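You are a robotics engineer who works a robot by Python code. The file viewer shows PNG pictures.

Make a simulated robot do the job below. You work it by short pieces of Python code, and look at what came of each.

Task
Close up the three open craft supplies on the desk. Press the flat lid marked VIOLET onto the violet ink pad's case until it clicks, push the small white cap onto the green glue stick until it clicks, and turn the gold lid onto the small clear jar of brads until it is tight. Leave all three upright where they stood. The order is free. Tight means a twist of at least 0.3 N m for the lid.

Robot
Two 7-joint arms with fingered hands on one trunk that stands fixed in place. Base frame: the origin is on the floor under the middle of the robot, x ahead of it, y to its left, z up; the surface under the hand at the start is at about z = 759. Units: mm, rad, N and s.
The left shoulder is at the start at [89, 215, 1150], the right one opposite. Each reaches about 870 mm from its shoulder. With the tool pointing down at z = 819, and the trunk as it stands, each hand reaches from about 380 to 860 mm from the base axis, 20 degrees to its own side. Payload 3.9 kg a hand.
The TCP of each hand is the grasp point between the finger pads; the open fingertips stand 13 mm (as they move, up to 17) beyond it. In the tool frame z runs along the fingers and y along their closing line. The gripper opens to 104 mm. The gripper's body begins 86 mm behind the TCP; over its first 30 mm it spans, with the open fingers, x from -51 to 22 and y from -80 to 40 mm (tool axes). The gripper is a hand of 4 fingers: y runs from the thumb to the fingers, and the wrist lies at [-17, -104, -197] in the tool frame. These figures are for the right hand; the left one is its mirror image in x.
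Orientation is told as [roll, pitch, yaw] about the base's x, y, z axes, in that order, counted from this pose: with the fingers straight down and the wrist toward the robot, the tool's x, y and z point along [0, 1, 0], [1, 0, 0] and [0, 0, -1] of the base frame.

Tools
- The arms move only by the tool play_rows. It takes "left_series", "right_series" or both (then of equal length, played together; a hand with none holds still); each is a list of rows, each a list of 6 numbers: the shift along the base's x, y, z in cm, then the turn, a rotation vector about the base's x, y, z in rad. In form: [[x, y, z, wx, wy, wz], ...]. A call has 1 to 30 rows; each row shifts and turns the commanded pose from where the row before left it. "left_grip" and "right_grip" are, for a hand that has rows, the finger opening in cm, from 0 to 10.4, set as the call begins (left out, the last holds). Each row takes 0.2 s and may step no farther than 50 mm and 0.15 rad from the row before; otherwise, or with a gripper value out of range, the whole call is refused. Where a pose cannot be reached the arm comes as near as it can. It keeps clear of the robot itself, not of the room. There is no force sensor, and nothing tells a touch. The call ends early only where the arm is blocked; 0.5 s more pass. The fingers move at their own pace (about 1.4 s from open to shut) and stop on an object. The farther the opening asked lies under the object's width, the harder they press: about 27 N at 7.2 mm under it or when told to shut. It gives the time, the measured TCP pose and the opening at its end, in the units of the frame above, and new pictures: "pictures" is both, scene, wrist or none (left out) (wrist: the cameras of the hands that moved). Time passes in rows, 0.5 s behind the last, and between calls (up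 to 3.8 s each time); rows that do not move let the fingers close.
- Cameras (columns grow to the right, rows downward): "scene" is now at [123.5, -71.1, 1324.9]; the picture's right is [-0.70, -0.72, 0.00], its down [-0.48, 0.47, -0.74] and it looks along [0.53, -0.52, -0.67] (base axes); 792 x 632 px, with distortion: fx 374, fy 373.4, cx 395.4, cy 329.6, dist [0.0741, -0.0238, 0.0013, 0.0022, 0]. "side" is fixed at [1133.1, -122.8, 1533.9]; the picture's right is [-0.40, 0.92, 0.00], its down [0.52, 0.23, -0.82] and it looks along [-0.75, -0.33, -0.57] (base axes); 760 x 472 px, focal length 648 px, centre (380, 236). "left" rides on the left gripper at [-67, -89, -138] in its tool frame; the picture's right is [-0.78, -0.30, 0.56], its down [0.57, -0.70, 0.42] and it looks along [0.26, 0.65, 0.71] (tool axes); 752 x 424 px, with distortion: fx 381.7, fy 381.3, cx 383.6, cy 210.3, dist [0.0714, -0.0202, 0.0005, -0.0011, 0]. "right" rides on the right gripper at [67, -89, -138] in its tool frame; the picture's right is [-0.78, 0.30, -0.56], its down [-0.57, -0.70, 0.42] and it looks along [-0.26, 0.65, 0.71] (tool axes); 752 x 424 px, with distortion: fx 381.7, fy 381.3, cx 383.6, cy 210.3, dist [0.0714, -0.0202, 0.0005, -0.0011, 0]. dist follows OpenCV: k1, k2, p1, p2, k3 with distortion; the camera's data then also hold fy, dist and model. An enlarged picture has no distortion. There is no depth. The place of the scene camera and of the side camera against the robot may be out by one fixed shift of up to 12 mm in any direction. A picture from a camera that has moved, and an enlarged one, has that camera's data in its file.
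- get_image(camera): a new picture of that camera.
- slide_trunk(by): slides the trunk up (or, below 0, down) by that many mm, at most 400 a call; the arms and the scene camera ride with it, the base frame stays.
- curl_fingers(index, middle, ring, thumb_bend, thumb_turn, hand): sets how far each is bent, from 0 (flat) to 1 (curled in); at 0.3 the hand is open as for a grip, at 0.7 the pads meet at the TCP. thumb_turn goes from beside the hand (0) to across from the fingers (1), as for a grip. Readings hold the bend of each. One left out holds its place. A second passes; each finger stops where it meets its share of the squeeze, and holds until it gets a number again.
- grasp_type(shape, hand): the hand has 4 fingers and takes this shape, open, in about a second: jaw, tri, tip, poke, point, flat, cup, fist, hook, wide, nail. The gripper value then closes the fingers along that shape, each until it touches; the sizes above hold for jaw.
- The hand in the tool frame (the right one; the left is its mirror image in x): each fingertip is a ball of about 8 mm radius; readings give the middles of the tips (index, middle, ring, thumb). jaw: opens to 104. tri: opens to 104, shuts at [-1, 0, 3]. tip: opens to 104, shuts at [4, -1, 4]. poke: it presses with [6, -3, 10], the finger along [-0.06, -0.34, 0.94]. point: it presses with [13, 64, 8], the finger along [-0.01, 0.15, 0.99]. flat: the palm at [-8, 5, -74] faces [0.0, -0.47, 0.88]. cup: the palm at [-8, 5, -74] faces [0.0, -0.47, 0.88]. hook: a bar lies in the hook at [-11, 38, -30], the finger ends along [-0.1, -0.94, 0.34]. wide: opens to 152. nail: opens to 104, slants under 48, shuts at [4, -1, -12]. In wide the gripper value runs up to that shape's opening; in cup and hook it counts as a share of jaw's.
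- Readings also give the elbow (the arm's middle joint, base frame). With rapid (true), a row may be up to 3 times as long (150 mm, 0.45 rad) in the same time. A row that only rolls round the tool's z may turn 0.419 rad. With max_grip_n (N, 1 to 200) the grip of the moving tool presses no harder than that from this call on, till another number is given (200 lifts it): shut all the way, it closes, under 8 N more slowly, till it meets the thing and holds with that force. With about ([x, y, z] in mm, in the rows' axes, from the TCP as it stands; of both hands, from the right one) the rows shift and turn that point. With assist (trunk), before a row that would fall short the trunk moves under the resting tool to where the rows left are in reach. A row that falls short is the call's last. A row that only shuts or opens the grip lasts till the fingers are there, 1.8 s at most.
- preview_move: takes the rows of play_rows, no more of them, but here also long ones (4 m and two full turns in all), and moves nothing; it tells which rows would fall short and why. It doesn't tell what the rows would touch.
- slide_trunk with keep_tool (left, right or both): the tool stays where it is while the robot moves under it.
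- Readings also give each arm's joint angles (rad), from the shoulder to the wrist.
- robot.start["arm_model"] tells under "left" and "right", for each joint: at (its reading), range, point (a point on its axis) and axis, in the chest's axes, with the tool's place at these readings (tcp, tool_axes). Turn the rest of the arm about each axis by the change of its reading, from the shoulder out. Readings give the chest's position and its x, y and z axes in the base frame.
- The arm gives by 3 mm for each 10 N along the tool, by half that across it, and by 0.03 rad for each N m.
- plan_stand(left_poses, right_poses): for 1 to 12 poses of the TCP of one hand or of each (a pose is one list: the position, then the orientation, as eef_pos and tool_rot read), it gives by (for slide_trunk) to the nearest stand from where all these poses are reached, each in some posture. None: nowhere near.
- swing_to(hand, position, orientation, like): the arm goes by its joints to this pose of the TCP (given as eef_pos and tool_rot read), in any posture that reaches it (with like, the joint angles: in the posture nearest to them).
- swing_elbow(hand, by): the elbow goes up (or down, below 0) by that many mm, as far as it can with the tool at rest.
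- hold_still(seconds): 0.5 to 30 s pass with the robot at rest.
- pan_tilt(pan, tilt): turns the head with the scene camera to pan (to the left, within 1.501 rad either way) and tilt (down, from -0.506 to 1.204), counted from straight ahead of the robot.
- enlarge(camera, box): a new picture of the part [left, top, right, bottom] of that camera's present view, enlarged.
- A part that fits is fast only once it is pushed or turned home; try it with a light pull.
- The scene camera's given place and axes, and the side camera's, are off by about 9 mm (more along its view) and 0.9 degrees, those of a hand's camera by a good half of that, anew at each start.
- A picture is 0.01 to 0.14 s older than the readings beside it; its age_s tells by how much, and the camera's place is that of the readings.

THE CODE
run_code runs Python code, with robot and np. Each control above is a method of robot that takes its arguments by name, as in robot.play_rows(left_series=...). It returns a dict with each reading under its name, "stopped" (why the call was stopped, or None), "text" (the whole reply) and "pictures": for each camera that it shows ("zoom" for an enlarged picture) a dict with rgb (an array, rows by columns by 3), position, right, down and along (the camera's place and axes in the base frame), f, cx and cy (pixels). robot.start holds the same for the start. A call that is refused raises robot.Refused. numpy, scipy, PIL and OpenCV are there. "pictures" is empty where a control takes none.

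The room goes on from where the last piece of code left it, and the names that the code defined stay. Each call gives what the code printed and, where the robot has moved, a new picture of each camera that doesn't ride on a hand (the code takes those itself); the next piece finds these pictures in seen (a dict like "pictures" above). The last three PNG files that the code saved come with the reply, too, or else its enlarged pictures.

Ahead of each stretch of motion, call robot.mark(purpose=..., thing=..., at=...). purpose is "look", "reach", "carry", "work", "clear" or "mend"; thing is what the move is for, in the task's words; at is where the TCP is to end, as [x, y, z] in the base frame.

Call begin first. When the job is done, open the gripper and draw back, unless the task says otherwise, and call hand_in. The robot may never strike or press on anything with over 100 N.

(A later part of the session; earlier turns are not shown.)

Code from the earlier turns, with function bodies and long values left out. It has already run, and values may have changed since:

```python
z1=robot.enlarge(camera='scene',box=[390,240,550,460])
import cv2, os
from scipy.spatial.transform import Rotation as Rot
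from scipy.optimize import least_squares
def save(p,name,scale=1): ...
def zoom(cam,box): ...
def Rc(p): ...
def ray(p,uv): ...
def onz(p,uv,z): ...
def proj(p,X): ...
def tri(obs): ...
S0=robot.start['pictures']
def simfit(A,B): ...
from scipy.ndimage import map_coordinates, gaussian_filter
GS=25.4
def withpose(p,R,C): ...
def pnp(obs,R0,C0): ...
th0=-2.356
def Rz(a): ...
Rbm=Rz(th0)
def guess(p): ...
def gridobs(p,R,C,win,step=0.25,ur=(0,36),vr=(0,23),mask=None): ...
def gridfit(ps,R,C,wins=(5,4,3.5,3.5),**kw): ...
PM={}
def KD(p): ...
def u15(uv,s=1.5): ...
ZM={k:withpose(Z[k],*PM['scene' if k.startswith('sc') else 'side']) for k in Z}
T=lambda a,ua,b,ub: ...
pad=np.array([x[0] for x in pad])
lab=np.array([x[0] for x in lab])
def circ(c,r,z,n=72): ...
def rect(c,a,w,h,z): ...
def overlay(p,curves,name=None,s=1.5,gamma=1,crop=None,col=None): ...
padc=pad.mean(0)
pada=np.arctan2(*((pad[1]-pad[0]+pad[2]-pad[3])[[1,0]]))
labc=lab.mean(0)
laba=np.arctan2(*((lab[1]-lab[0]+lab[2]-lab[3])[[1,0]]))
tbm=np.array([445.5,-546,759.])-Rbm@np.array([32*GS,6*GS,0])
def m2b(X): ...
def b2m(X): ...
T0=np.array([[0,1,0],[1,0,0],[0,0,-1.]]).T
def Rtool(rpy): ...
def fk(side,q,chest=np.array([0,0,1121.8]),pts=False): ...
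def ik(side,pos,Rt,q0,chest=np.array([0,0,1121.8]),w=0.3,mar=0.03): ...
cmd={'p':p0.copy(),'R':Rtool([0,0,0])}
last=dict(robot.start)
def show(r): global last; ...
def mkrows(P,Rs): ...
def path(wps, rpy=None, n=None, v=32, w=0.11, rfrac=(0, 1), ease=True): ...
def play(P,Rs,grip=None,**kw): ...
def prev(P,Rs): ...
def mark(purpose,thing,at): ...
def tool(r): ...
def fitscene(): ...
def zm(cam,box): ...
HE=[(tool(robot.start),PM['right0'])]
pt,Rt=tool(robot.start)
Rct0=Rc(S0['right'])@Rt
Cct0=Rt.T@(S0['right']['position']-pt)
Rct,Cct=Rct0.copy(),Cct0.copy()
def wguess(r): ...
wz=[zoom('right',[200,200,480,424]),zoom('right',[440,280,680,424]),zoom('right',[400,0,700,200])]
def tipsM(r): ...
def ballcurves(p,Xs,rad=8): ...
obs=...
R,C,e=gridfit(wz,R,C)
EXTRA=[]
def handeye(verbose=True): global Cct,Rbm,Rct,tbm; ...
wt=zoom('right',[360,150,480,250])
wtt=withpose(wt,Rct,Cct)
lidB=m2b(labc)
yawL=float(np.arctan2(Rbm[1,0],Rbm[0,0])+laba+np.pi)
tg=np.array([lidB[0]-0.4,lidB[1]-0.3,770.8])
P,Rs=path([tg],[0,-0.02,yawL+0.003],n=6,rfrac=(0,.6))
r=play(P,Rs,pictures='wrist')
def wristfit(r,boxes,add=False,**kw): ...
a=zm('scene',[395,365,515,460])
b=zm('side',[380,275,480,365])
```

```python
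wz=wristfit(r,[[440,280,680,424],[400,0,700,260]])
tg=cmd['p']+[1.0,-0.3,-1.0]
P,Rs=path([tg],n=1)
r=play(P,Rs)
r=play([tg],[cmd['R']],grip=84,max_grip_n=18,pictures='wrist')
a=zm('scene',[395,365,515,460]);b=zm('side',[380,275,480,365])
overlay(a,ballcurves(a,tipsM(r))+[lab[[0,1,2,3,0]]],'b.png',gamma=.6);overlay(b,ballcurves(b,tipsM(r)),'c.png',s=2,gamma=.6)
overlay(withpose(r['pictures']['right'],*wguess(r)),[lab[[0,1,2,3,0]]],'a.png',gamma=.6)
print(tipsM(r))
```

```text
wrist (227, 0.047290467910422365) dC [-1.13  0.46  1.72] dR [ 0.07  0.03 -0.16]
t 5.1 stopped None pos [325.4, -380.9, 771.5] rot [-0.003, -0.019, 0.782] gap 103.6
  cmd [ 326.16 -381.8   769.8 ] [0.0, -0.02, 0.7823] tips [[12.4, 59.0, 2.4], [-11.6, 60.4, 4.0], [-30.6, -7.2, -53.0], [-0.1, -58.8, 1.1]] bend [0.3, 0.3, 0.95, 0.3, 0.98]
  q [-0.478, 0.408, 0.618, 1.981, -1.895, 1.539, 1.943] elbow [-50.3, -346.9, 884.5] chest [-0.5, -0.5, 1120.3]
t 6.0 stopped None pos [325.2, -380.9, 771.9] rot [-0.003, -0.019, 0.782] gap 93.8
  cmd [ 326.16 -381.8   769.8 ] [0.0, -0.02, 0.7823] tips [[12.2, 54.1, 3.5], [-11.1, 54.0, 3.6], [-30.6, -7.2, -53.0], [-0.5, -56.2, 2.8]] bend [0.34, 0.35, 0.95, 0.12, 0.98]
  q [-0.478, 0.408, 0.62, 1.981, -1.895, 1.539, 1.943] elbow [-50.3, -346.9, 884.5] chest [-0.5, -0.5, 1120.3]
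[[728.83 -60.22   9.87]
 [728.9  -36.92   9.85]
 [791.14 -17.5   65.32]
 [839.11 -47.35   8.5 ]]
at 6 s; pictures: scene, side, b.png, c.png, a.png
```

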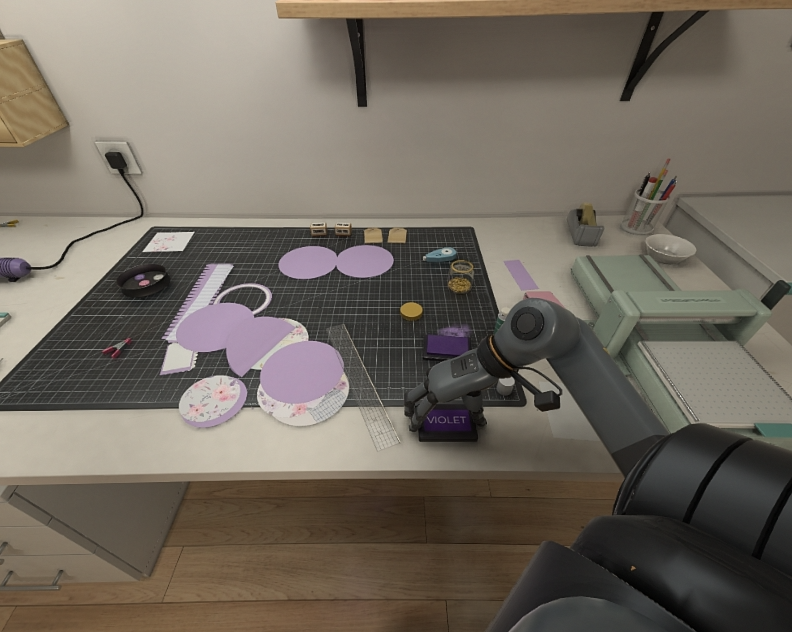

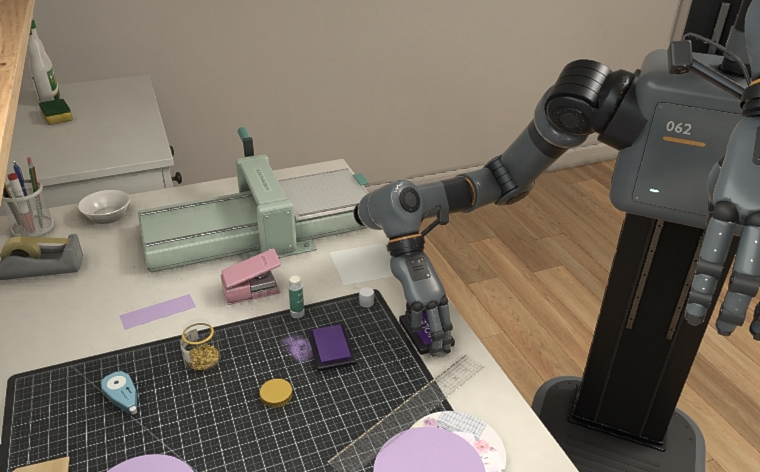

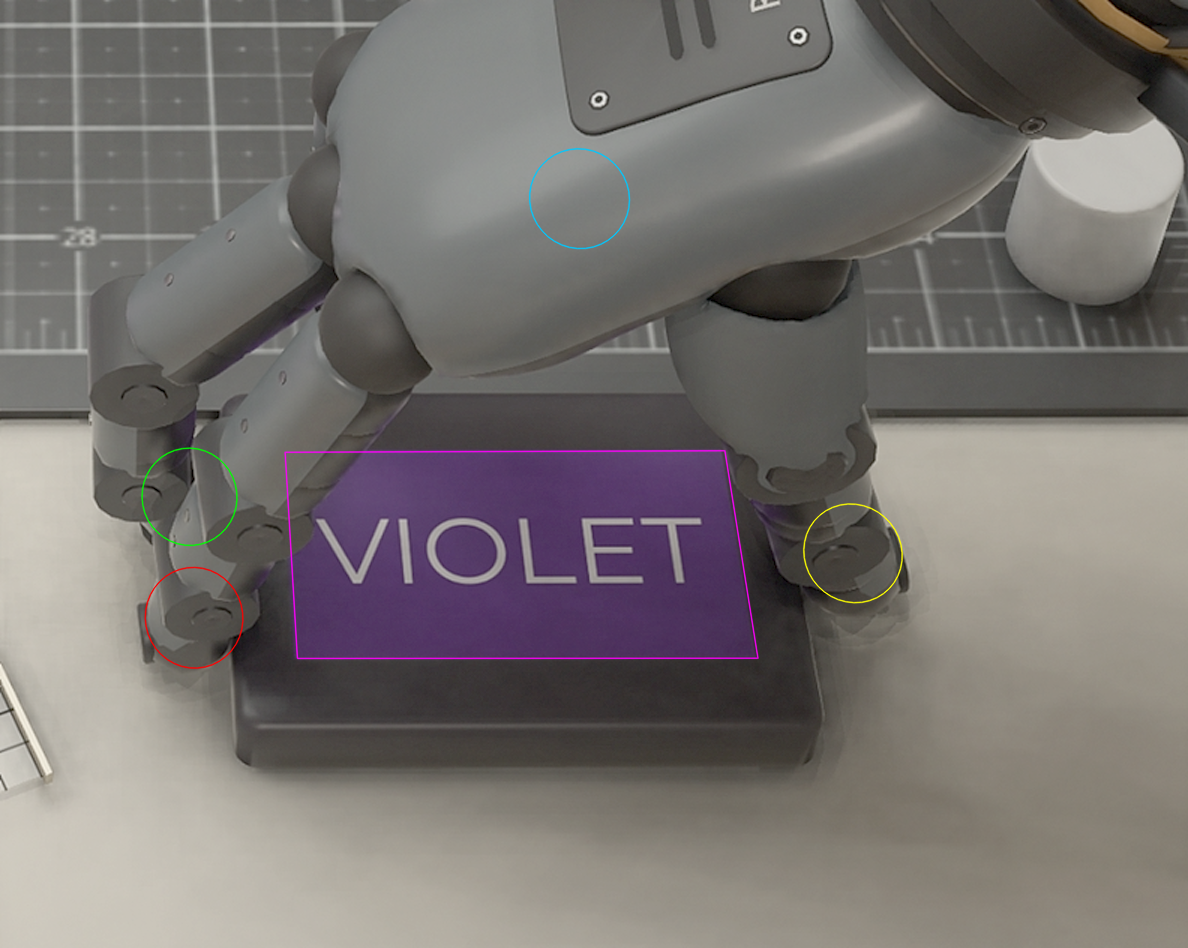

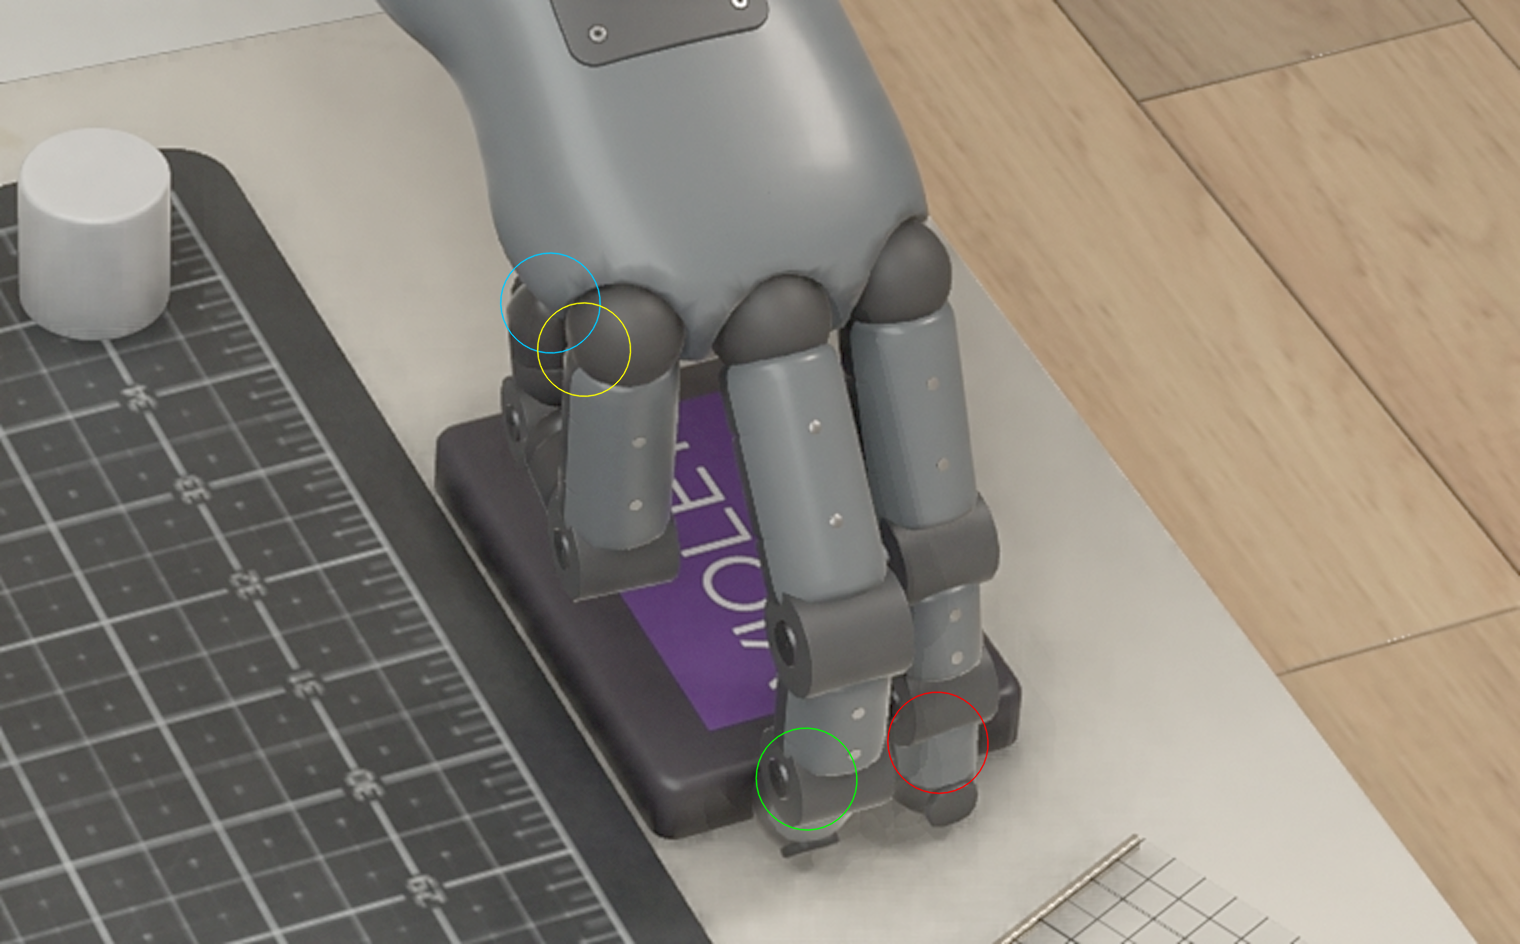

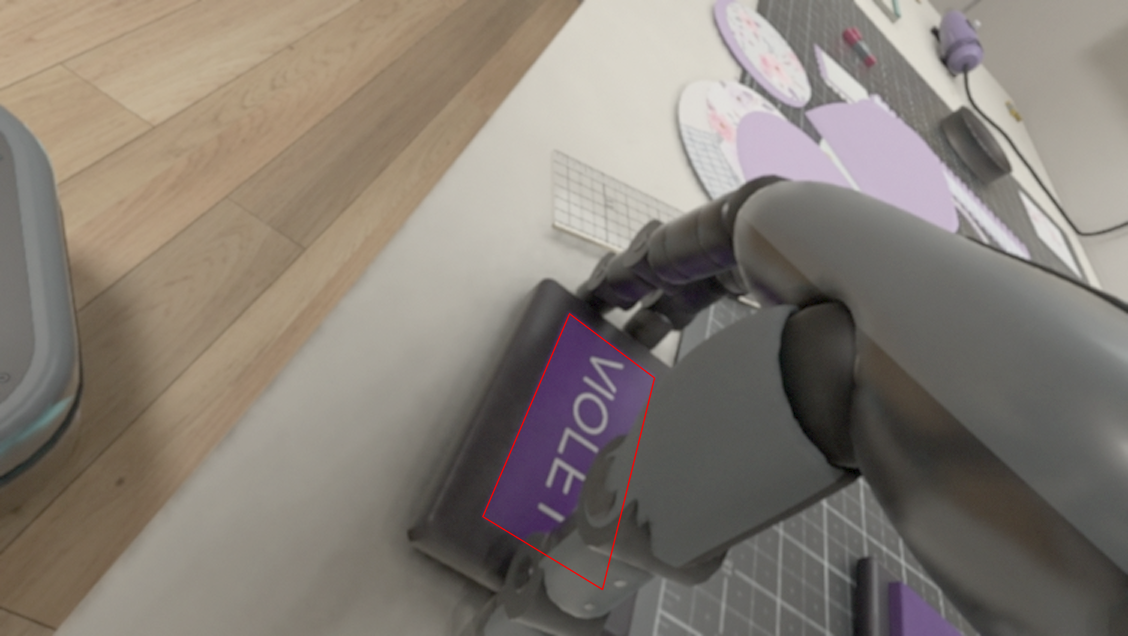

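```python
Rg=cmd['R'].copy();pg=cmd['p'].copy()
dy=pada-laba
lid0=m2b([782.6,-47.5,9.1]);lid1=m2b([padc[0],padc[1],33.0])
tg=lid1+Rz(dy)@(pg-lid0);print(tg)
mark('carry','flat lid marked VIOLET',tg-[0,0,12])
P,Rs=path([pg+[0,0,50],tg+[0,0,28],tg],Rz(dy)@Rg,n=11,rfrac=(.15,.85))
r=play(P,Rs,pictures='wrist')
print(fitscene())
a=zm('scene',[400,290,510,378]);b=zm('side',[290,290,380,375])
save(a,'a.png',1.5);save(b,'b.png',2)
wz=wristfit(r,[[0,150,400,424],[440,280,752,424],[400,0,752,260]],add=True)
save(r['pictures']['right'],'c.png',1.5)
```

```text
[ 431.29 -514.1   793.68]
t 8.6 stopped None pos [432.4, -514.9, 794.4] rot [0.001, -0.016, 0.673] gap 83.9
  cmd [ 431.29 -514.1   793.68] [0.0, -0.02, 0.6722] tips [[11.2, 50.5, 3.4], [-11.6, 49.6, 3.8], [-30.6, -7.2, -53.0], [-0.2, -50.7, 2.6]] bend [0.38, 0.38, 0.95, 0.38, 0.99]
  q [-0.075, 0.696, 0.649, 1.395, -1.904, 1.569, 1.892] elbow [74.7, -421.4, 912.8] chest [-0.6, -0.4, 1122.5]
(array([ 700.83, -395.95,  548.15]), (5342, 0.021248117111975287))
wrist (844, 0.047061484903052446) dC [ 0.54 -0.58  0.43] dR [-0.06 -0.   -0.07]
at 9 s; pictures: scene, side, a.png, b.png, c.png
```

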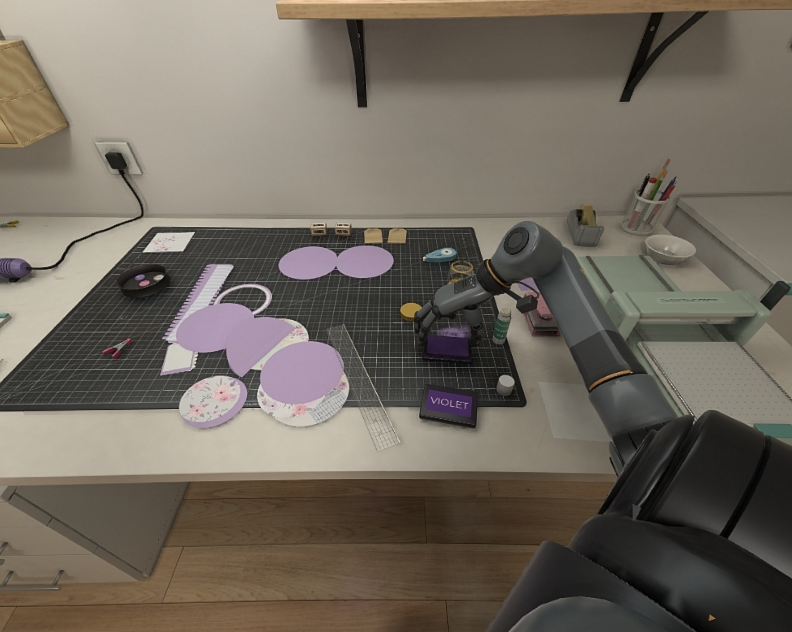

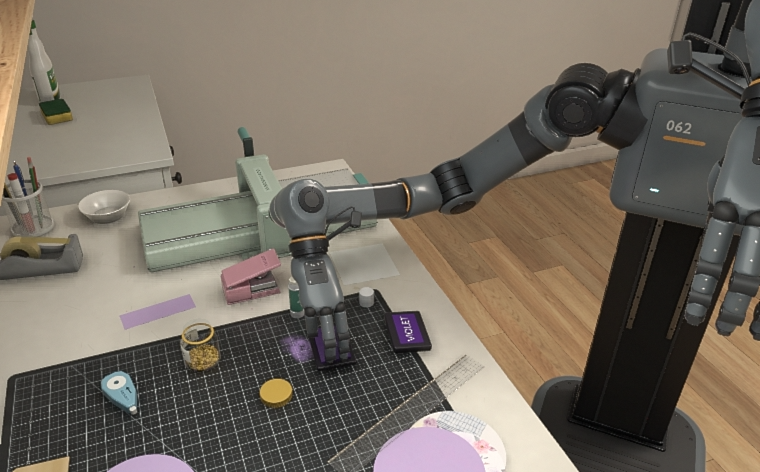

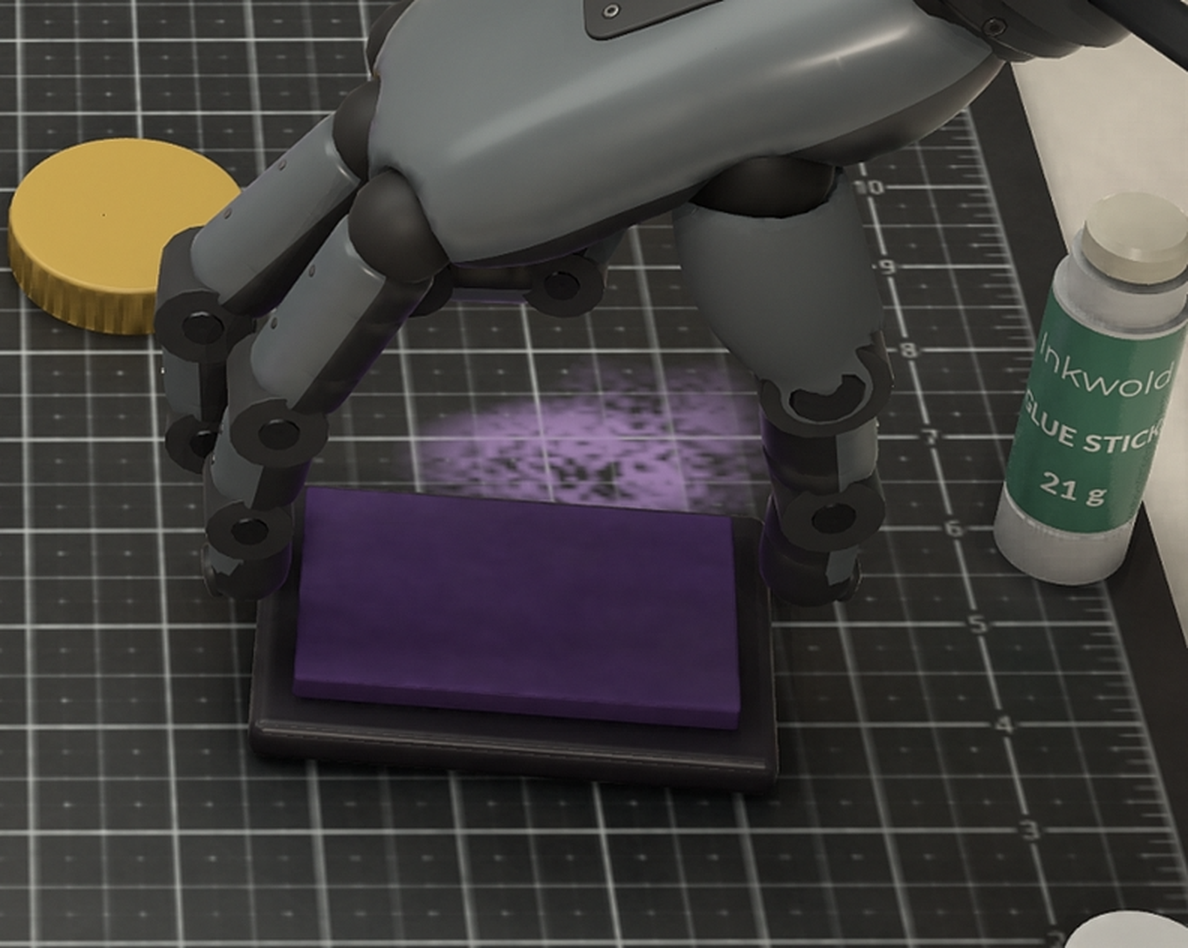

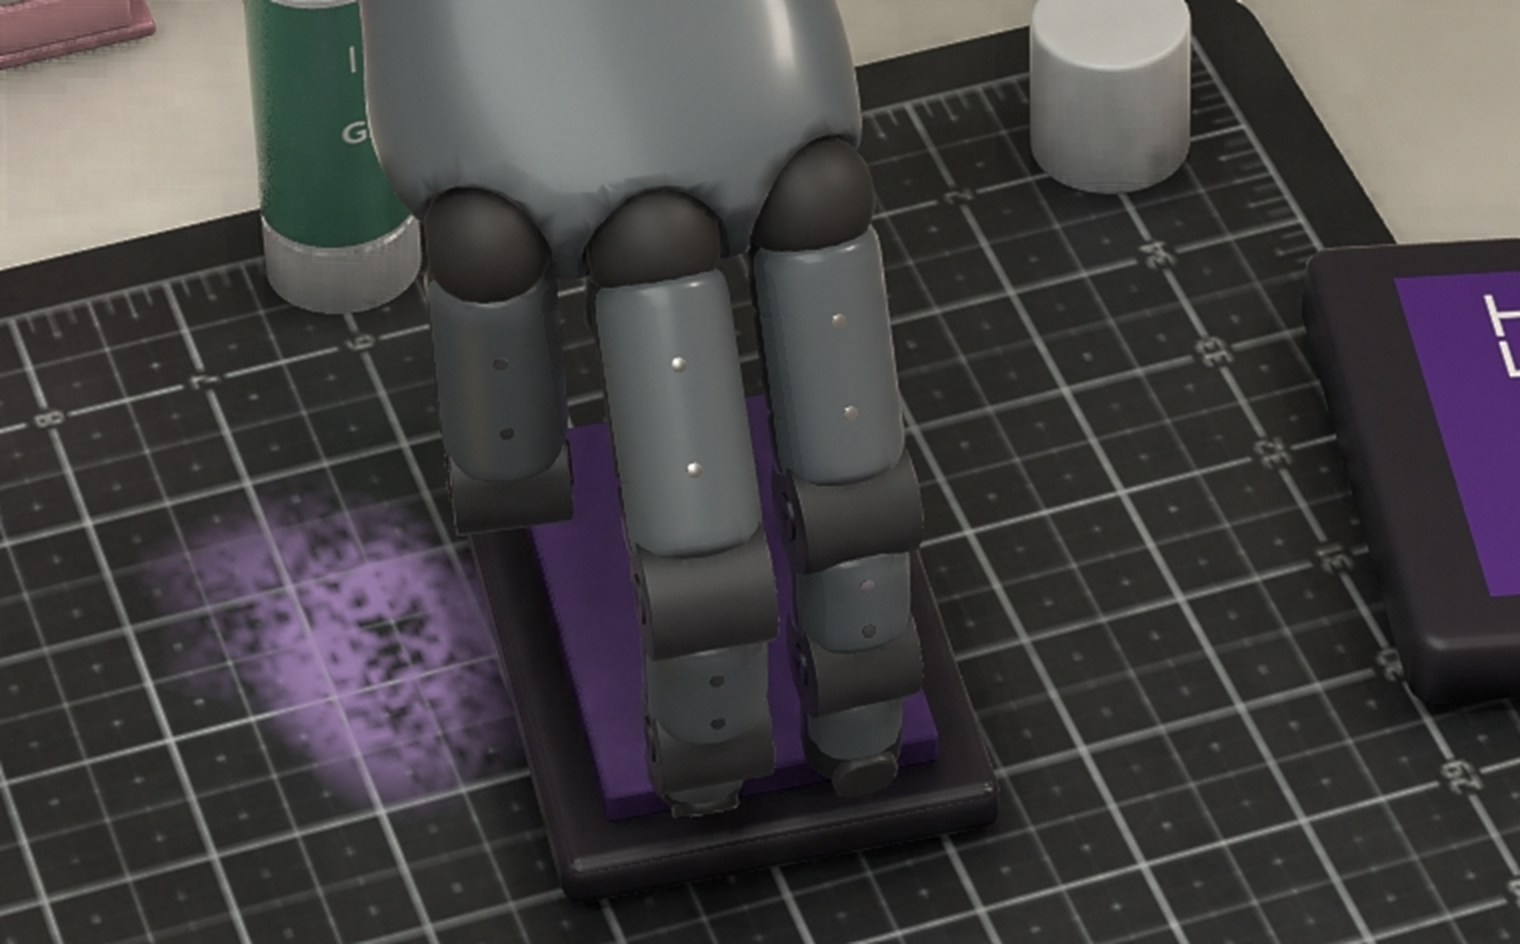

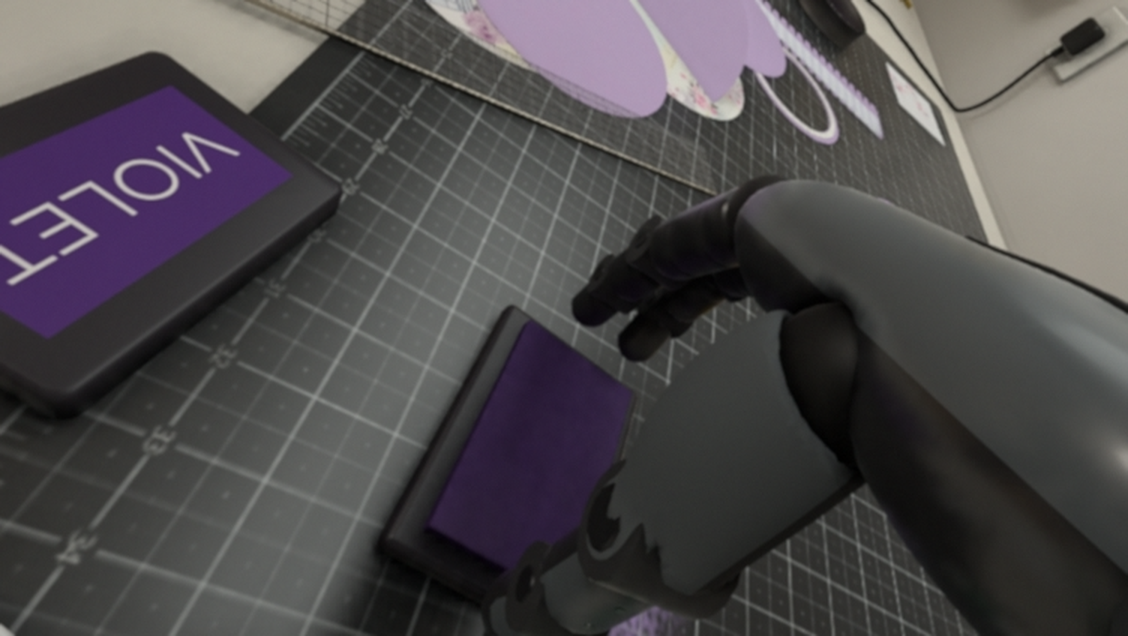

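```python
handeye()
a=zm('scene',[405,370,495,440]);b=zm('side',[375,298,445,362])
save(a,'a.png',1.5);save(b,'b.png',1.5)
def labelcorners(p,thr=None):
    im=p['rgb'].astype(float);s=im[...,2]-im[...,1]
    s=gaussian_filter(s,0.7);t=thr or 0.5*np.percentile(s[s>15],50)
    m=(s>t).astype(np.uint8);n,l,st,_=cv2.connectedComponentsWithStats(m);k=1+st[1:,4].argmax()
    c=max(cv2.findContours((l==k).astype(np.uint8),cv2.RETR_EXTERNAL,cv2.CHAIN_APPROX_NONE)[0],key=len)[:,0].astype(float)
    h=cv2.convexHull(c.astype(np.float32));eps=2
    while True:
        q=cv2.approxPolyDP(h,eps,True)[:,0]
        if len(q)<=4: break
        eps*=1.3
    Ls=[]
    for i in range(4):
        A,B=q[i],q[(i+1)%4];d=(B-A)/np.linalg.norm(B-A);nn=np.array([-d[1],d[0]]);t_=(c-A)@d/np.linalg.norm(B-A)
        pts=c[(np.abs((c-A)@nn)<3)&(t_>.08)&(t_<.92)];mu=pts.mean(0);v=np.linalg.svd(pts-mu)[2][1]
        if v@(mu-q.mean(0))<0: v=-v
        Ls.append((v,v@mu+0.5))
    return np.array([np.linalg.solve([Ls[i-1][0],Ls[i][0]],[Ls[i-1][1],Ls[i][1]]) for i in range(4)])
def labelpose(ps,z0):
    Q=[]
    for p in ps:
        q=labelcorners(p);X=np.array([onz(p,u,z0) for u in q]);d=X-X.mean(0);o=np.argsort(np.arctan2(d[:,1],d[:,0]));Q.append(q[o])
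    X=[tri([(p,q[i]) for p,q in zip(ps,Q)]) for i in range(4)];E=[max(x[1]) for x in X];X=np.array([x[0] for x in X])
    ex=X[1]-X[0]+X[2]-X[3];ey=X[3]-X[0]+X[2]-X[1]
    print('corners',X,'err',np.array(E),'size',np.linalg.norm(ex)/2,np.linalg.norm(ey)/2)
    print('centre',X.mean(0),'yaw',np.degrees(np.arctan2(ex[1],ex[0])),'slope along',np.degrees(ex[2]/np.linalg.norm(ex)),'across',np.degrees(ey[2]/np.linalg.norm(ey)))
    return X,np.arctan2(ex[1],ex[0])
lab2,laba2=labelpose([a,b],12)
L2=m2b(lab2.mean(0));print(L2)
thm=np.arctan2(Rbm[1,0],Rbm[0,0])
for yw in(thm+laba2+np.pi/2,thm+laba2+1.5*np.pi):
    yp=yw+pada-laba2
    P1=np.array([L2[0],L2[1],800]);P2=np.array([L2[0],L2[1],773]);P3=m2b([padc[0],padc[1],45]);P4=m2b([padc[0],padc[1],22])
    y0=0.6722
    rows=[list((P1-cmd['p'])/10)+[0,0,yw-y0],list((P2-P1)/10)+[0,0,0],list((P3-P2)/10)+[0,0,yp-yw],list((P4-P3)/10)+[0,0,0]]
    print(yw,yp,robot.preview_move(right_series=rows)['text'])
    print(robot.plan_stand(right_poses=[list(P1)+[0,0,yw],list(P2)+[0,0,yw],list(P3)+[0,0,yp],list(P4)+[0,0,yp]])['text'])
```

```text
yaw -135.1514133835413 mat pt [ 445.36 -543.85  759.46] cam rot [-0.21 -0.44  0.14] cam off [ 4.11 -2.18  1.9 ]
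[[ 0.35  0.22  0.74  0.12  0.56  0.1 ]
 [ 0.25 -0.5  -0.86 -0.24 -0.76 -0.04]
 [-0.42  0.39  0.42  0.53 -0.06 -0.07]]
corners [[749.45 -27.04  11.17]
 [823.03 -41.69  10.17]
 [830.93  -2.5   12.87]
 [757.3   12.22  13.86]] err [0.   0.03 0.06 0.04] size 75.05886383793569 40.099039148792016
centre [790.18 -14.75  12.02] yaw -11.287620664693971 slope along -0.7588619704793482 across 3.851030347484246
[ 343.52 -409.39  771.49]
-0.9850469644095634 -0.8992003913575104 right hand would fall short: row 1, 2, 3, 4 (row 1: joint 5, 7 at its end (1 is at the shoulder); short by 32.0 mm and 0.401 rad; another posture of the arm reaches the last pose; with assist the robot looks for a place from which the rows are in reach)
right fingertips at the last pose, as now bent (base frame): [[472.0, -545.0, 779.0], [454.0, -558.0, 779.0], [403.0, -525.0, 836.0], [400.0, -473.0, 778.0]]
by: 0.0
2.1565456891802297 2.2423922622322827 every row is in reach
right fingertips at the last pose, as now bent (base frame): [[392.0, -480.0, 779.0], [410.0, -467.0, 779.0], [460.0, -500.0, 836.0], [464.0, -552.0, 778.0]]
by: -100.0
at 9 s; pictures: scene, side, a.png, b.png
```

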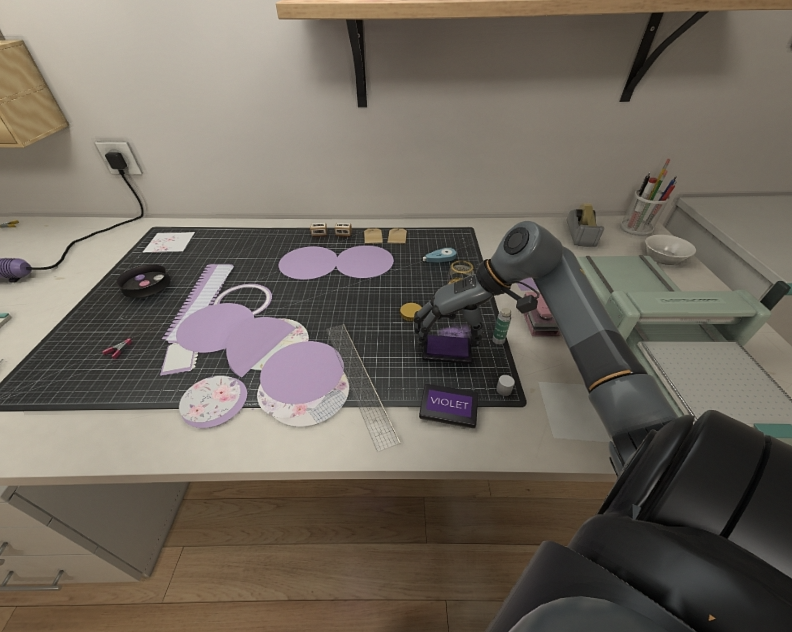

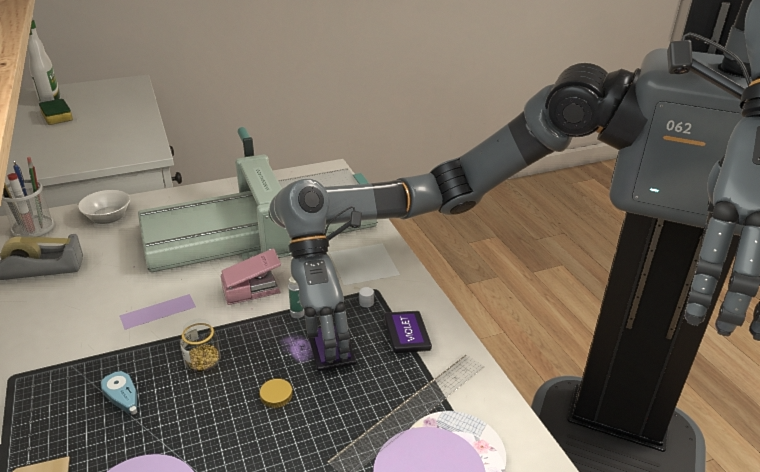

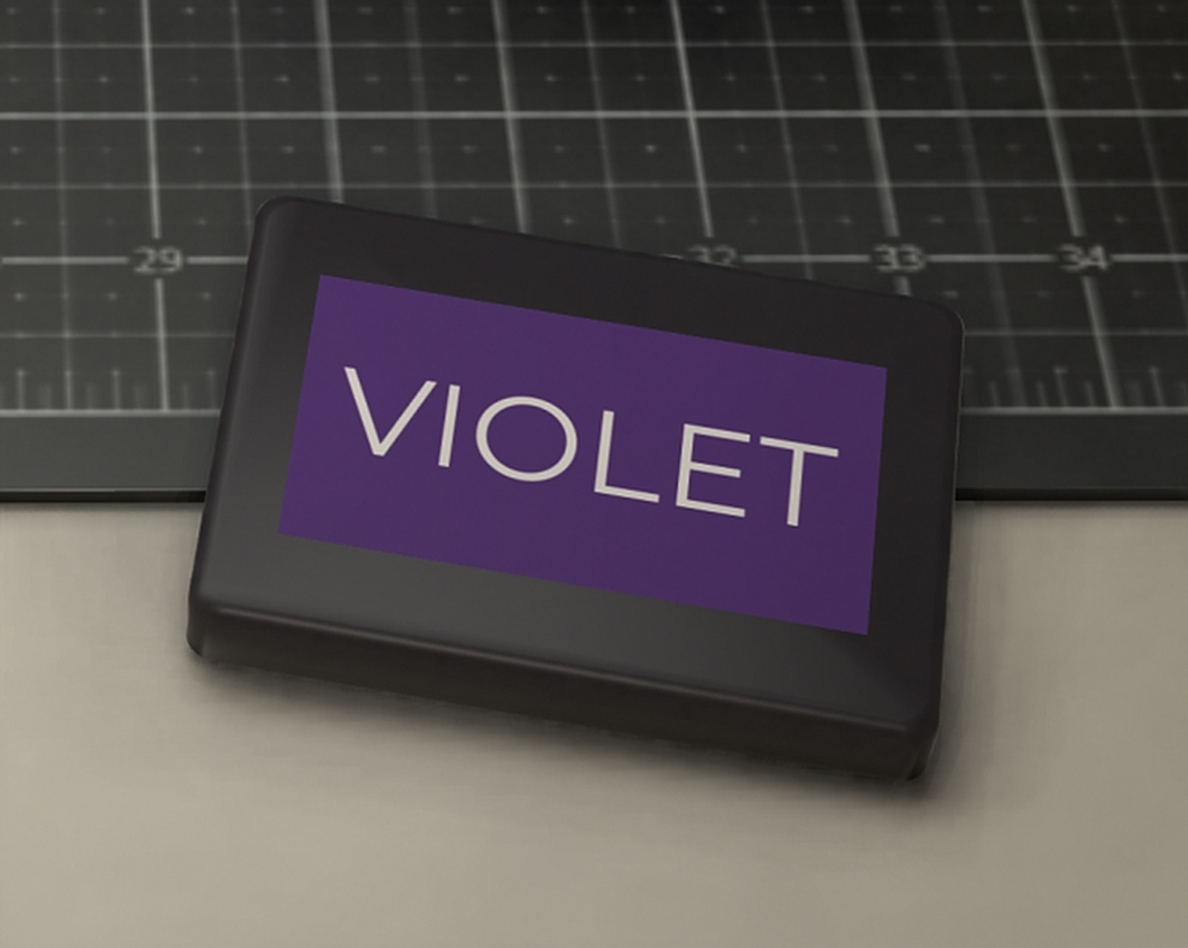

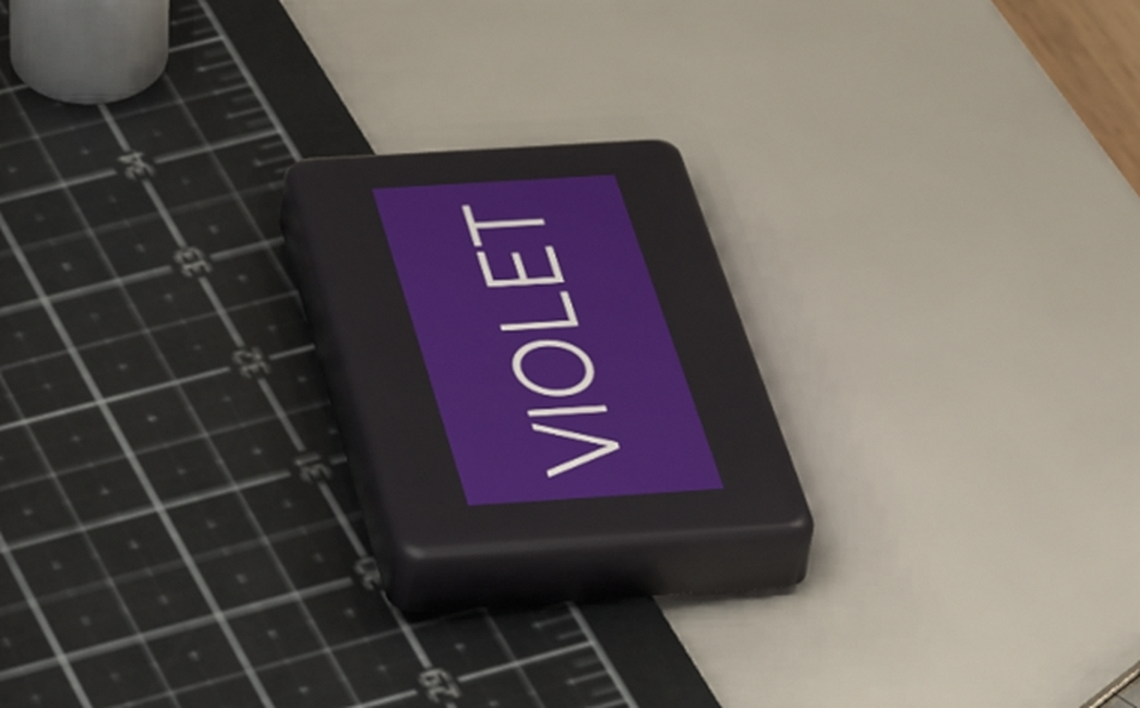

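```python
qn=np.array(last['right_joint angles'])
def seg(qa,qb,verbose=True):
    pa=fk('right',qa)[0];pb=fk('right',qb)[0];d=pb-pa;dev=[];out=[]
    for s in np.linspace(0,1,21):
        p,R,P=fk('right',qa+s*(qb-qa),pts=True);t=np.clip((p-pa)@d/(d@d),0,1);dev.append(np.linalg.norm(p-pa-t*d));out.append((p,R[:,2],P[5],P[3],p+R@Cct))
    if verbose:
        for o in out[::2]: print('   tcp',o[0].round(),'z',o[1],'wrist',o[2].round(),'elbow',o[3].round(),'cam',o[4].round())
    return max(dev)
for sp,sy in(([431,-514,870],0.3),([431,-514,870],-0.2),([400,-470,860],0.0)):
  qa,e=ik('right',np.array(sp,float),Rtool([0,0,sy]),qn,w=2);print('start',qa,e)
  for ez in(840,870):
    qb,e=ik('right',np.array([355,-420,ez]),Rtool([0,0,-0.985]),np.array([-0.4,0.3,0.1,2.3,-0.2,-1.4,0.7]),w=2);print(' end',qb,e,'dev',seg(qa,qb,False))
seg(qa,qb)
```

```text
start [-0.11  0.7   0.76  1.66 -2.02  1.58  2.38] 0.017367085251821766
 end [-0.33  0.22  0.13  2.46 -0.23 -1.74  0.8 ] 0.011562724915697688 dev 256.40443691282775
 end [-0.18  0.08  0.2   2.48 -0.33 -1.83  0.61] 0.06424983850293761 dev 276.9048905863588
start [-0.1   0.53  0.82  1.9  -2.39  1.56  2.83] 0.03589064226764835
 end [-0.33  0.22  0.13  2.46 -0.23 -1.74  0.8 ] 0.011562724915697688 dev 294.45668929682273
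 end [-0.18  0.08  0.2   2.48 -0.33 -1.83  0.61] 0.06424983850293761 dev 313.1068890437127
start [-0.22  0.47  0.81  2.01 -2.25  1.57  2.69] 0.03328134996739899
 end [-0.33  0.22  0.13  2.46 -0.23 -1.74  0.8 ] 0.011562724915697688 dev 296.1339431533913
 end [-0.18  0.08  0.2   2.48 -0.33 -1.83  0.61] 0.06424983850293761 dev 316.1182058274428
   tcp [ 400. -470.  860.] z [ 0.  0. -1.] wrist [ 296. -487. 1057.] elbow [  25. -374.  877.] cam [ 309. -400.  996.]
   tcp [ 465. -434.  916.] z [ 0.4  -0.04 -0.92] wrist [ 296. -462. 1059.] elbow [  27. -363.  870.] cam [ 318. -377.  998.]
   tcp [ 504. -405.  994.] z [ 0.72 -0.05 -0.69] wrist [ 294. -441. 1062.] elbow [  29. -351.  864.] cam [ 333. -357. 1009.]
   tcp [ 513. -399. 1076.] z [ 0.92 -0.1  -0.39] wrist [ 291. -423. 1065.] elbow [  31. -340.  858.] cam [ 351. -341. 1030.]
   tcp [ 498. -421. 1140.] z [ 0.96 -0.22 -0.14] wrist [ 288. -407. 1067.] elbow [  33. -328.  853.] cam [ 366. -335. 1058.]
   tcp [ 472. -465. 1168.] z [ 0.91 -0.41 -0.03] wrist [ 284. -394. 1069.] elbow [  34. -316.  849.] cam [ 375. -341. 1084.]
   tcp [ 445. -512. 1151.] z [ 0.8  -0.58 -0.12] wrist [ 282. -383. 1070.] elbow [  36. -303.  844.] cam [ 381. -355. 1097.]
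   tcp [ 425. -542. 1093.] z [ 0.67 -0.64 -0.37] wrist [ 280. -373. 1070.] elbow [  38. -291.  841.] cam [ 385. -368. 1089.]
   tcp [ 408. -537. 1012.] z [ 0.51 -0.53 -0.68] wrist [ 280. -364. 1070.] elbow [  40. -278.  838.] cam [ 386. -368. 1064.]
   tcp [ 388. -492.  930.] z [ 0.29 -0.28 -0.91] wrist [ 281. -354. 1068.] elbow [  42. -265.  836.] cam [ 381. -346. 1032.]
   tcp [ 355. -420.  870.] z [-0. -0. -1.] wrist [ 283. -342. 1067.] elbow [  44. -252.  834.] cam [ 364. -306. 1006.]
at 9 s; pictures: none, as the robot has not moved
```

```python
yw=float(thm+laba2+np.pi/2)
sp=np.array([422,-502,840.]);ep=np.array([L2[0]+2,L2[1]-2,822.])
qa,e=ik('right',sp,Rtool([0,0,0.62]),qn,w=2)
qb,e=ik('right',ep,Rtool([0,0,yw]),np.array([-0.4,0.35,0.05,2.3,-0.1,-1.5,0.75]),w=2);print(qa,qb,e)
qm=qa+0.56*(qb-qa);qm[3]-=0.15;print(qm)
print(seg(qa,qm));print(seg(qm,qb))
pm,Rm=fk('right',qm);rpym=Rot.from_matrix(Rm@T0.T).as_euler('xyz');print(pm,rpym)
mark('mend','flat lid marked VIOLET',[L2[0],L2[1],774])
P,Rs=path([sp],[0,-0.02,0.62],n=3)
r=play(P,Rs)
def swing(pos,rpy,like):
    r=robot.swing_to(hand='right',position=[float(x) for x in pos],orientation=[float(x) for x in rpy],like=[float(x) for x in like])
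    cmd['p']=np.array(pos,float);cmd['R']=Rtool(rpy);show(r);return r
try:
    r=swing(pm,rpym,qm)
    if r['stopped'] is None and r['right_joint angles'][5]<0.3: r=swing(ep,[0,0,yw],qb)
except robot.Refused as ex: print('refused',ex)
```

```text
[-0.11  0.72  0.69  1.55 -1.9   1.62  2.06] [-0.42  0.26  0.07  2.48 -0.23 -1.68  0.89] 0.0074170102642811325
[-0.29  0.46  0.34  1.92 -0.96 -0.23  1.41]
   tcp [ 422. -502.  840.] z [ 0.  0. -1.] wrist [ 347. -576. 1037.] elbow [  62. -428.  916.] cam [ 307. -497.  976.]
   tcp [ 458. -487.  851.] z [ 0.2  -0.   -0.98] wrist [ 347. -562. 1029.] elbow [  58. -422.  910.] cam [ 319. -484.  962.]
   tcp [ 490. -474.  868.] z [ 0.38 -0.   -0.93] wrist [ 346. -548. 1022.] elbow [  53. -416.  905.] cam [ 332. -469.  951.]
   tcp [ 516. -464.  890.] z [ 0.53 -0.   -0.85] wrist [ 345. -534. 1015.] elbow [  48. -409.  900.] cam [ 347. -454.  944.]
   tcp [ 536. -458.  915.] z [ 0.66 -0.02 -0.75] wrist [ 343. -521. 1008.] elbow [  43. -403.  895.] cam [ 361. -440.  941.]
   tcp [ 550. -458.  940.] z [ 0.76 -0.05 -0.64] wrist [ 341. -508. 1002.] elbow [  38. -396.  891.] cam [ 375. -427.  941.]
   tcp [ 557. -465.  961.] z [ 0.83 -0.1  -0.55] wrist [ 339. -496.  996.] elbow [  32. -389.  886.] cam [ 387. -416.  943.]
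   tcp [ 559. -477.  978.] z [ 0.86 -0.17 -0.48] wrist [ 336. -483.  990.] elbow [  27. -382.  882.] cam [ 398. -407.  947.]
   tcp [ 555. -493.  986.] z [ 0.86 -0.25 -0.43] wrist [ 333. -472.  984.] elbow [  22. -375.  878.] cam [ 407. -402.  951.]
   tcp [ 547. -512.  986.] z [ 0.84 -0.34 -0.42] wrist [ 330. -460.  978.] elbow [  16. -367.  875.] cam [ 414. -399.  953.]
   tcp [ 535. -531.  975.] z [ 0.79 -0.41 -0.45] wrist [ 327. -449.  972.] elbow [  11. -360.  872.] cam [ 419. -397.  953.]
77.13703576536534
   tcp [ 535. -531.  975.] z [ 0.79 -0.41 -0.45] wrist [ 327. -449.  972.] elbow [  11. -360.  872.] cam [ 419. -397.  953.]
   tcp [ 522. -536.  972.] z [ 0.75 -0.45 -0.48] wrist [ 323. -435.  976.] elbow [   7. -354.  870.] cam [ 419. -391.  960.]
   tcp [ 508. -539.  964.] z [ 0.7  -0.47 -0.53] wrist [ 319. -422.  979.] elbow [   3. -347.  867.] cam [ 418. -385.  965.]
   tcp [ 493. -539.  951.] z [ 0.64 -0.48 -0.6 ] wrist [ 314. -409.  983.] elbow [  -2. -341.  866.] cam [ 416. -379.  968.]
   tcp [ 476. -535.  934.] z [ 0.58 -0.46 -0.67] wrist [ 309. -397.  987.] elbow [  -6. -335.  864.] cam [ 412. -373.  969.]
   tcp [ 459. -526.  914.] z [ 0.5  -0.43 -0.75] wrist [ 304. -385.  992.] elbow [ -10. -328.  862.] cam [ 406. -365.  968.]
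   tcp [ 440. -512.  892.] z [ 0.42 -0.37 -0.83] wrist [ 299. -374.  997.] elbow [ -14. -322.  861.] cam [ 399. -355.  967.]
   tcp [ 419. -493.  871.] z [ 0.33 -0.29 -0.9 ] wrist [ 293. -363. 1002.] elbow [ -18. -315.  860.] cam [ 391. -343.  964.]
   tcp [ 396. -469.  851.] z [ 0.23 -0.2  -0.95] wrist [ 287. -353. 1007.] elbow [ -23. -309.  859.] cam [ 380. -330.  961.]
   tcp [ 372. -442.  835.] z [ 0.12 -0.1  -0.99] wrist [ 280. -343. 1013.] elbow [ -27. -302.  858.] cam [ 368. -314.  959.]
   tcp [ 346. -411.  822.] z [ 0.  0. -1.] wrist [ 274. -334. 1019.] elbow [ -31. -295.  858.] cam [ 354. -297.  958.]
39.17773932730616
[ 534.52 -530.84  974.94] [-0.12 -1.1  -0.35]
t 9.6 stopped None pos [423.0, -502.3, 841.2] rot [-0.004, -0.017, 0.621] gap 83.9
  cmd [ 422. -502.  840.] [0.0, -0.02, 0.62] tips [[11.2, 50.5, 3.4], [-11.6, 49.6, 3.8], [-30.6, -7.2, -53.0], [-0.2, -50.7, 2.6]] bend [0.38, 0.38, 0.95, 0.38, 0.99]
  q [-0.108, 0.705, 0.707, 1.552, -1.894, 1.625, 2.047] elbow [63.7, -424.0, 914.0] chest [-0.9, 0.9, 1122.1]
t 13.0 stopped None pos [535.2, -530.0, 974.9] rot [-0.125, -1.092, -0.343] gap 83.9
  cmd [ 534.52 -530.84  974.94] [-0.1191, -1.095, -0.3468] tips [[11.2, 50.5, 3.4], [-11.6, 49.6, 3.8], [-30.6, -7.2, -53.0], [-0.2, -50.7, 2.6]] bend [0.38, 0.38, 0.95, 0.38, 0.99]
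  q [-0.564, 1.234, 0.126, 1.887, -1.077, -0.719, 2.248] elbow [-3.9, -493.7, 1043.5] chest [-0.1, 0.5, 1122.2]
t 15.3 stopped None pos [345.9, -411.3, 821.3] rot [-0.005, -0.004, -0.987] gap 83.9
  cmd [ 345.52 -411.39  822.  ] [0.0, 0.0, -0.985] tips [[11.2, 50.5, 3.4], [-11.6, 49.6, 3.8], [-30.6, -7.2, -53.0], [-0.2, -50.7, 2.6]] bend [0.38, 0.38, 0.95, 0.38, 0.99]
  q [-0.421, 0.241, 0.063, 2.473, -0.251, -1.677, 0.878] elbow [-28.3, -289.5, 856.5] chest [0.0, 0.5, 1122.2]
at 15 s; pictures: scene, side
```

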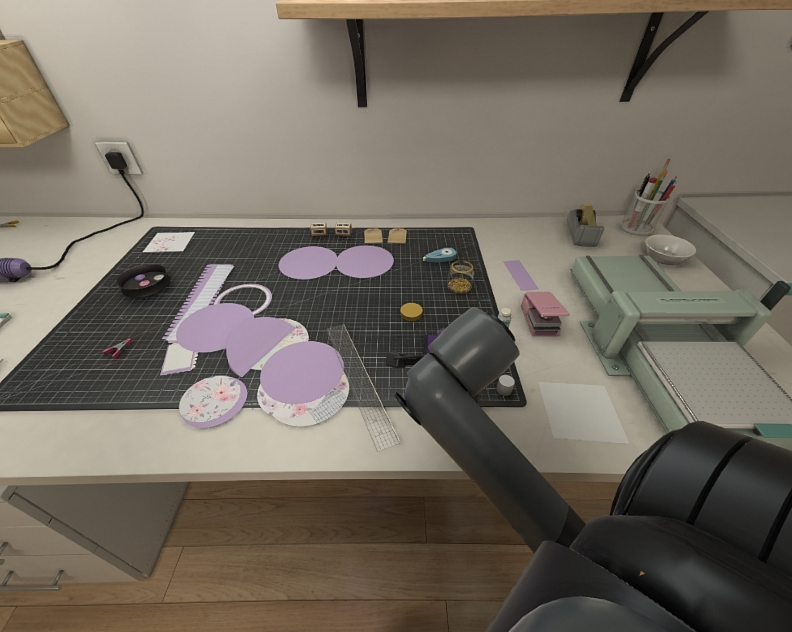

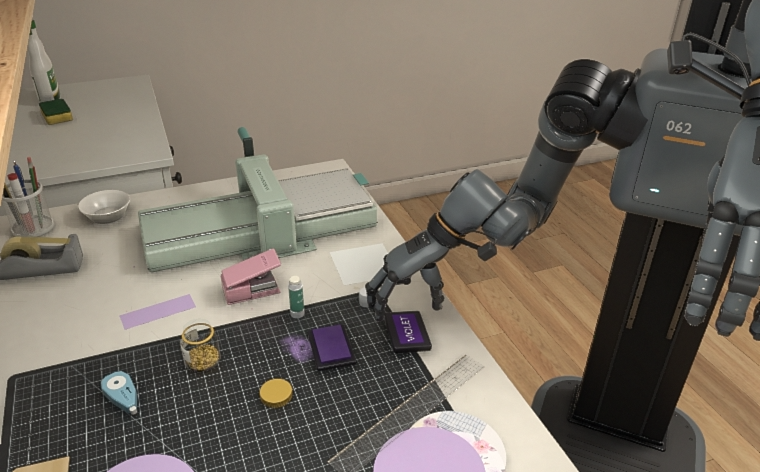

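```python
wz=wristfit(r,[[0,100,400,424],[100,0,500,220],[400,0,752,260]],add=True)
handeye()
w=robot.get_image(camera='right')['pictures']['right']
overlay(withpose(w,*PM['right']),[lab2[[0,1,2,3,0]]],'a.png',gamma=.7)
def realtool():
    R,C=PM['right'];Rtb=Rbm@R.T@Rct;ptb=m2b(C)-Rtb@Cct
    print('  real tcp',ptb,'minus cmd',ptb-cmd['p'],'rot err',np.round(Rot.from_matrix(Rtb@cmd['R'].T).as_rotvec(),4).tolist());return ptb,Rtb
realtool()
thm=np.arctan2(Rbm[1,0],Rbm[0,0]);yw=float(thm+laba2+np.pi/2)
# lid centre at mid height
L2=m2b(lab2.mean(0)+[0,0.3,0]);print(L2,yw)
```

```text
wrist (1344, 0.034324465227253) dC [-0.12 -0.99  1.55] dR [ 0.09 -0.03 -0.05]
yaw -135.17380546988596 mat pt [ 445.37 -544.68  759.39] cam rot [-0.17 -0.47  0.12] cam off [ 3.58 -2.57  1.55]
[[ 0.75  0.13  0.36  0.15  0.44  0.3 ]
 [ 0.15 -0.49 -1.67 -0.22 -0.77  0.17]
 [-0.45  0.35 -0.29  0.55 -0.09  0.14]
 [-0.08  0.08  1.73  0.13  0.12 -0.63]]
  real tcp [ 345.85 -411.25  822.34] minus cmd [0.33 0.13 0.34] rot err [-0.0058, 0.0022, -0.0032]
[ 343.79 -410.39  771.37] -0.9854378032099484
at 15 s; pictures: a.png
```

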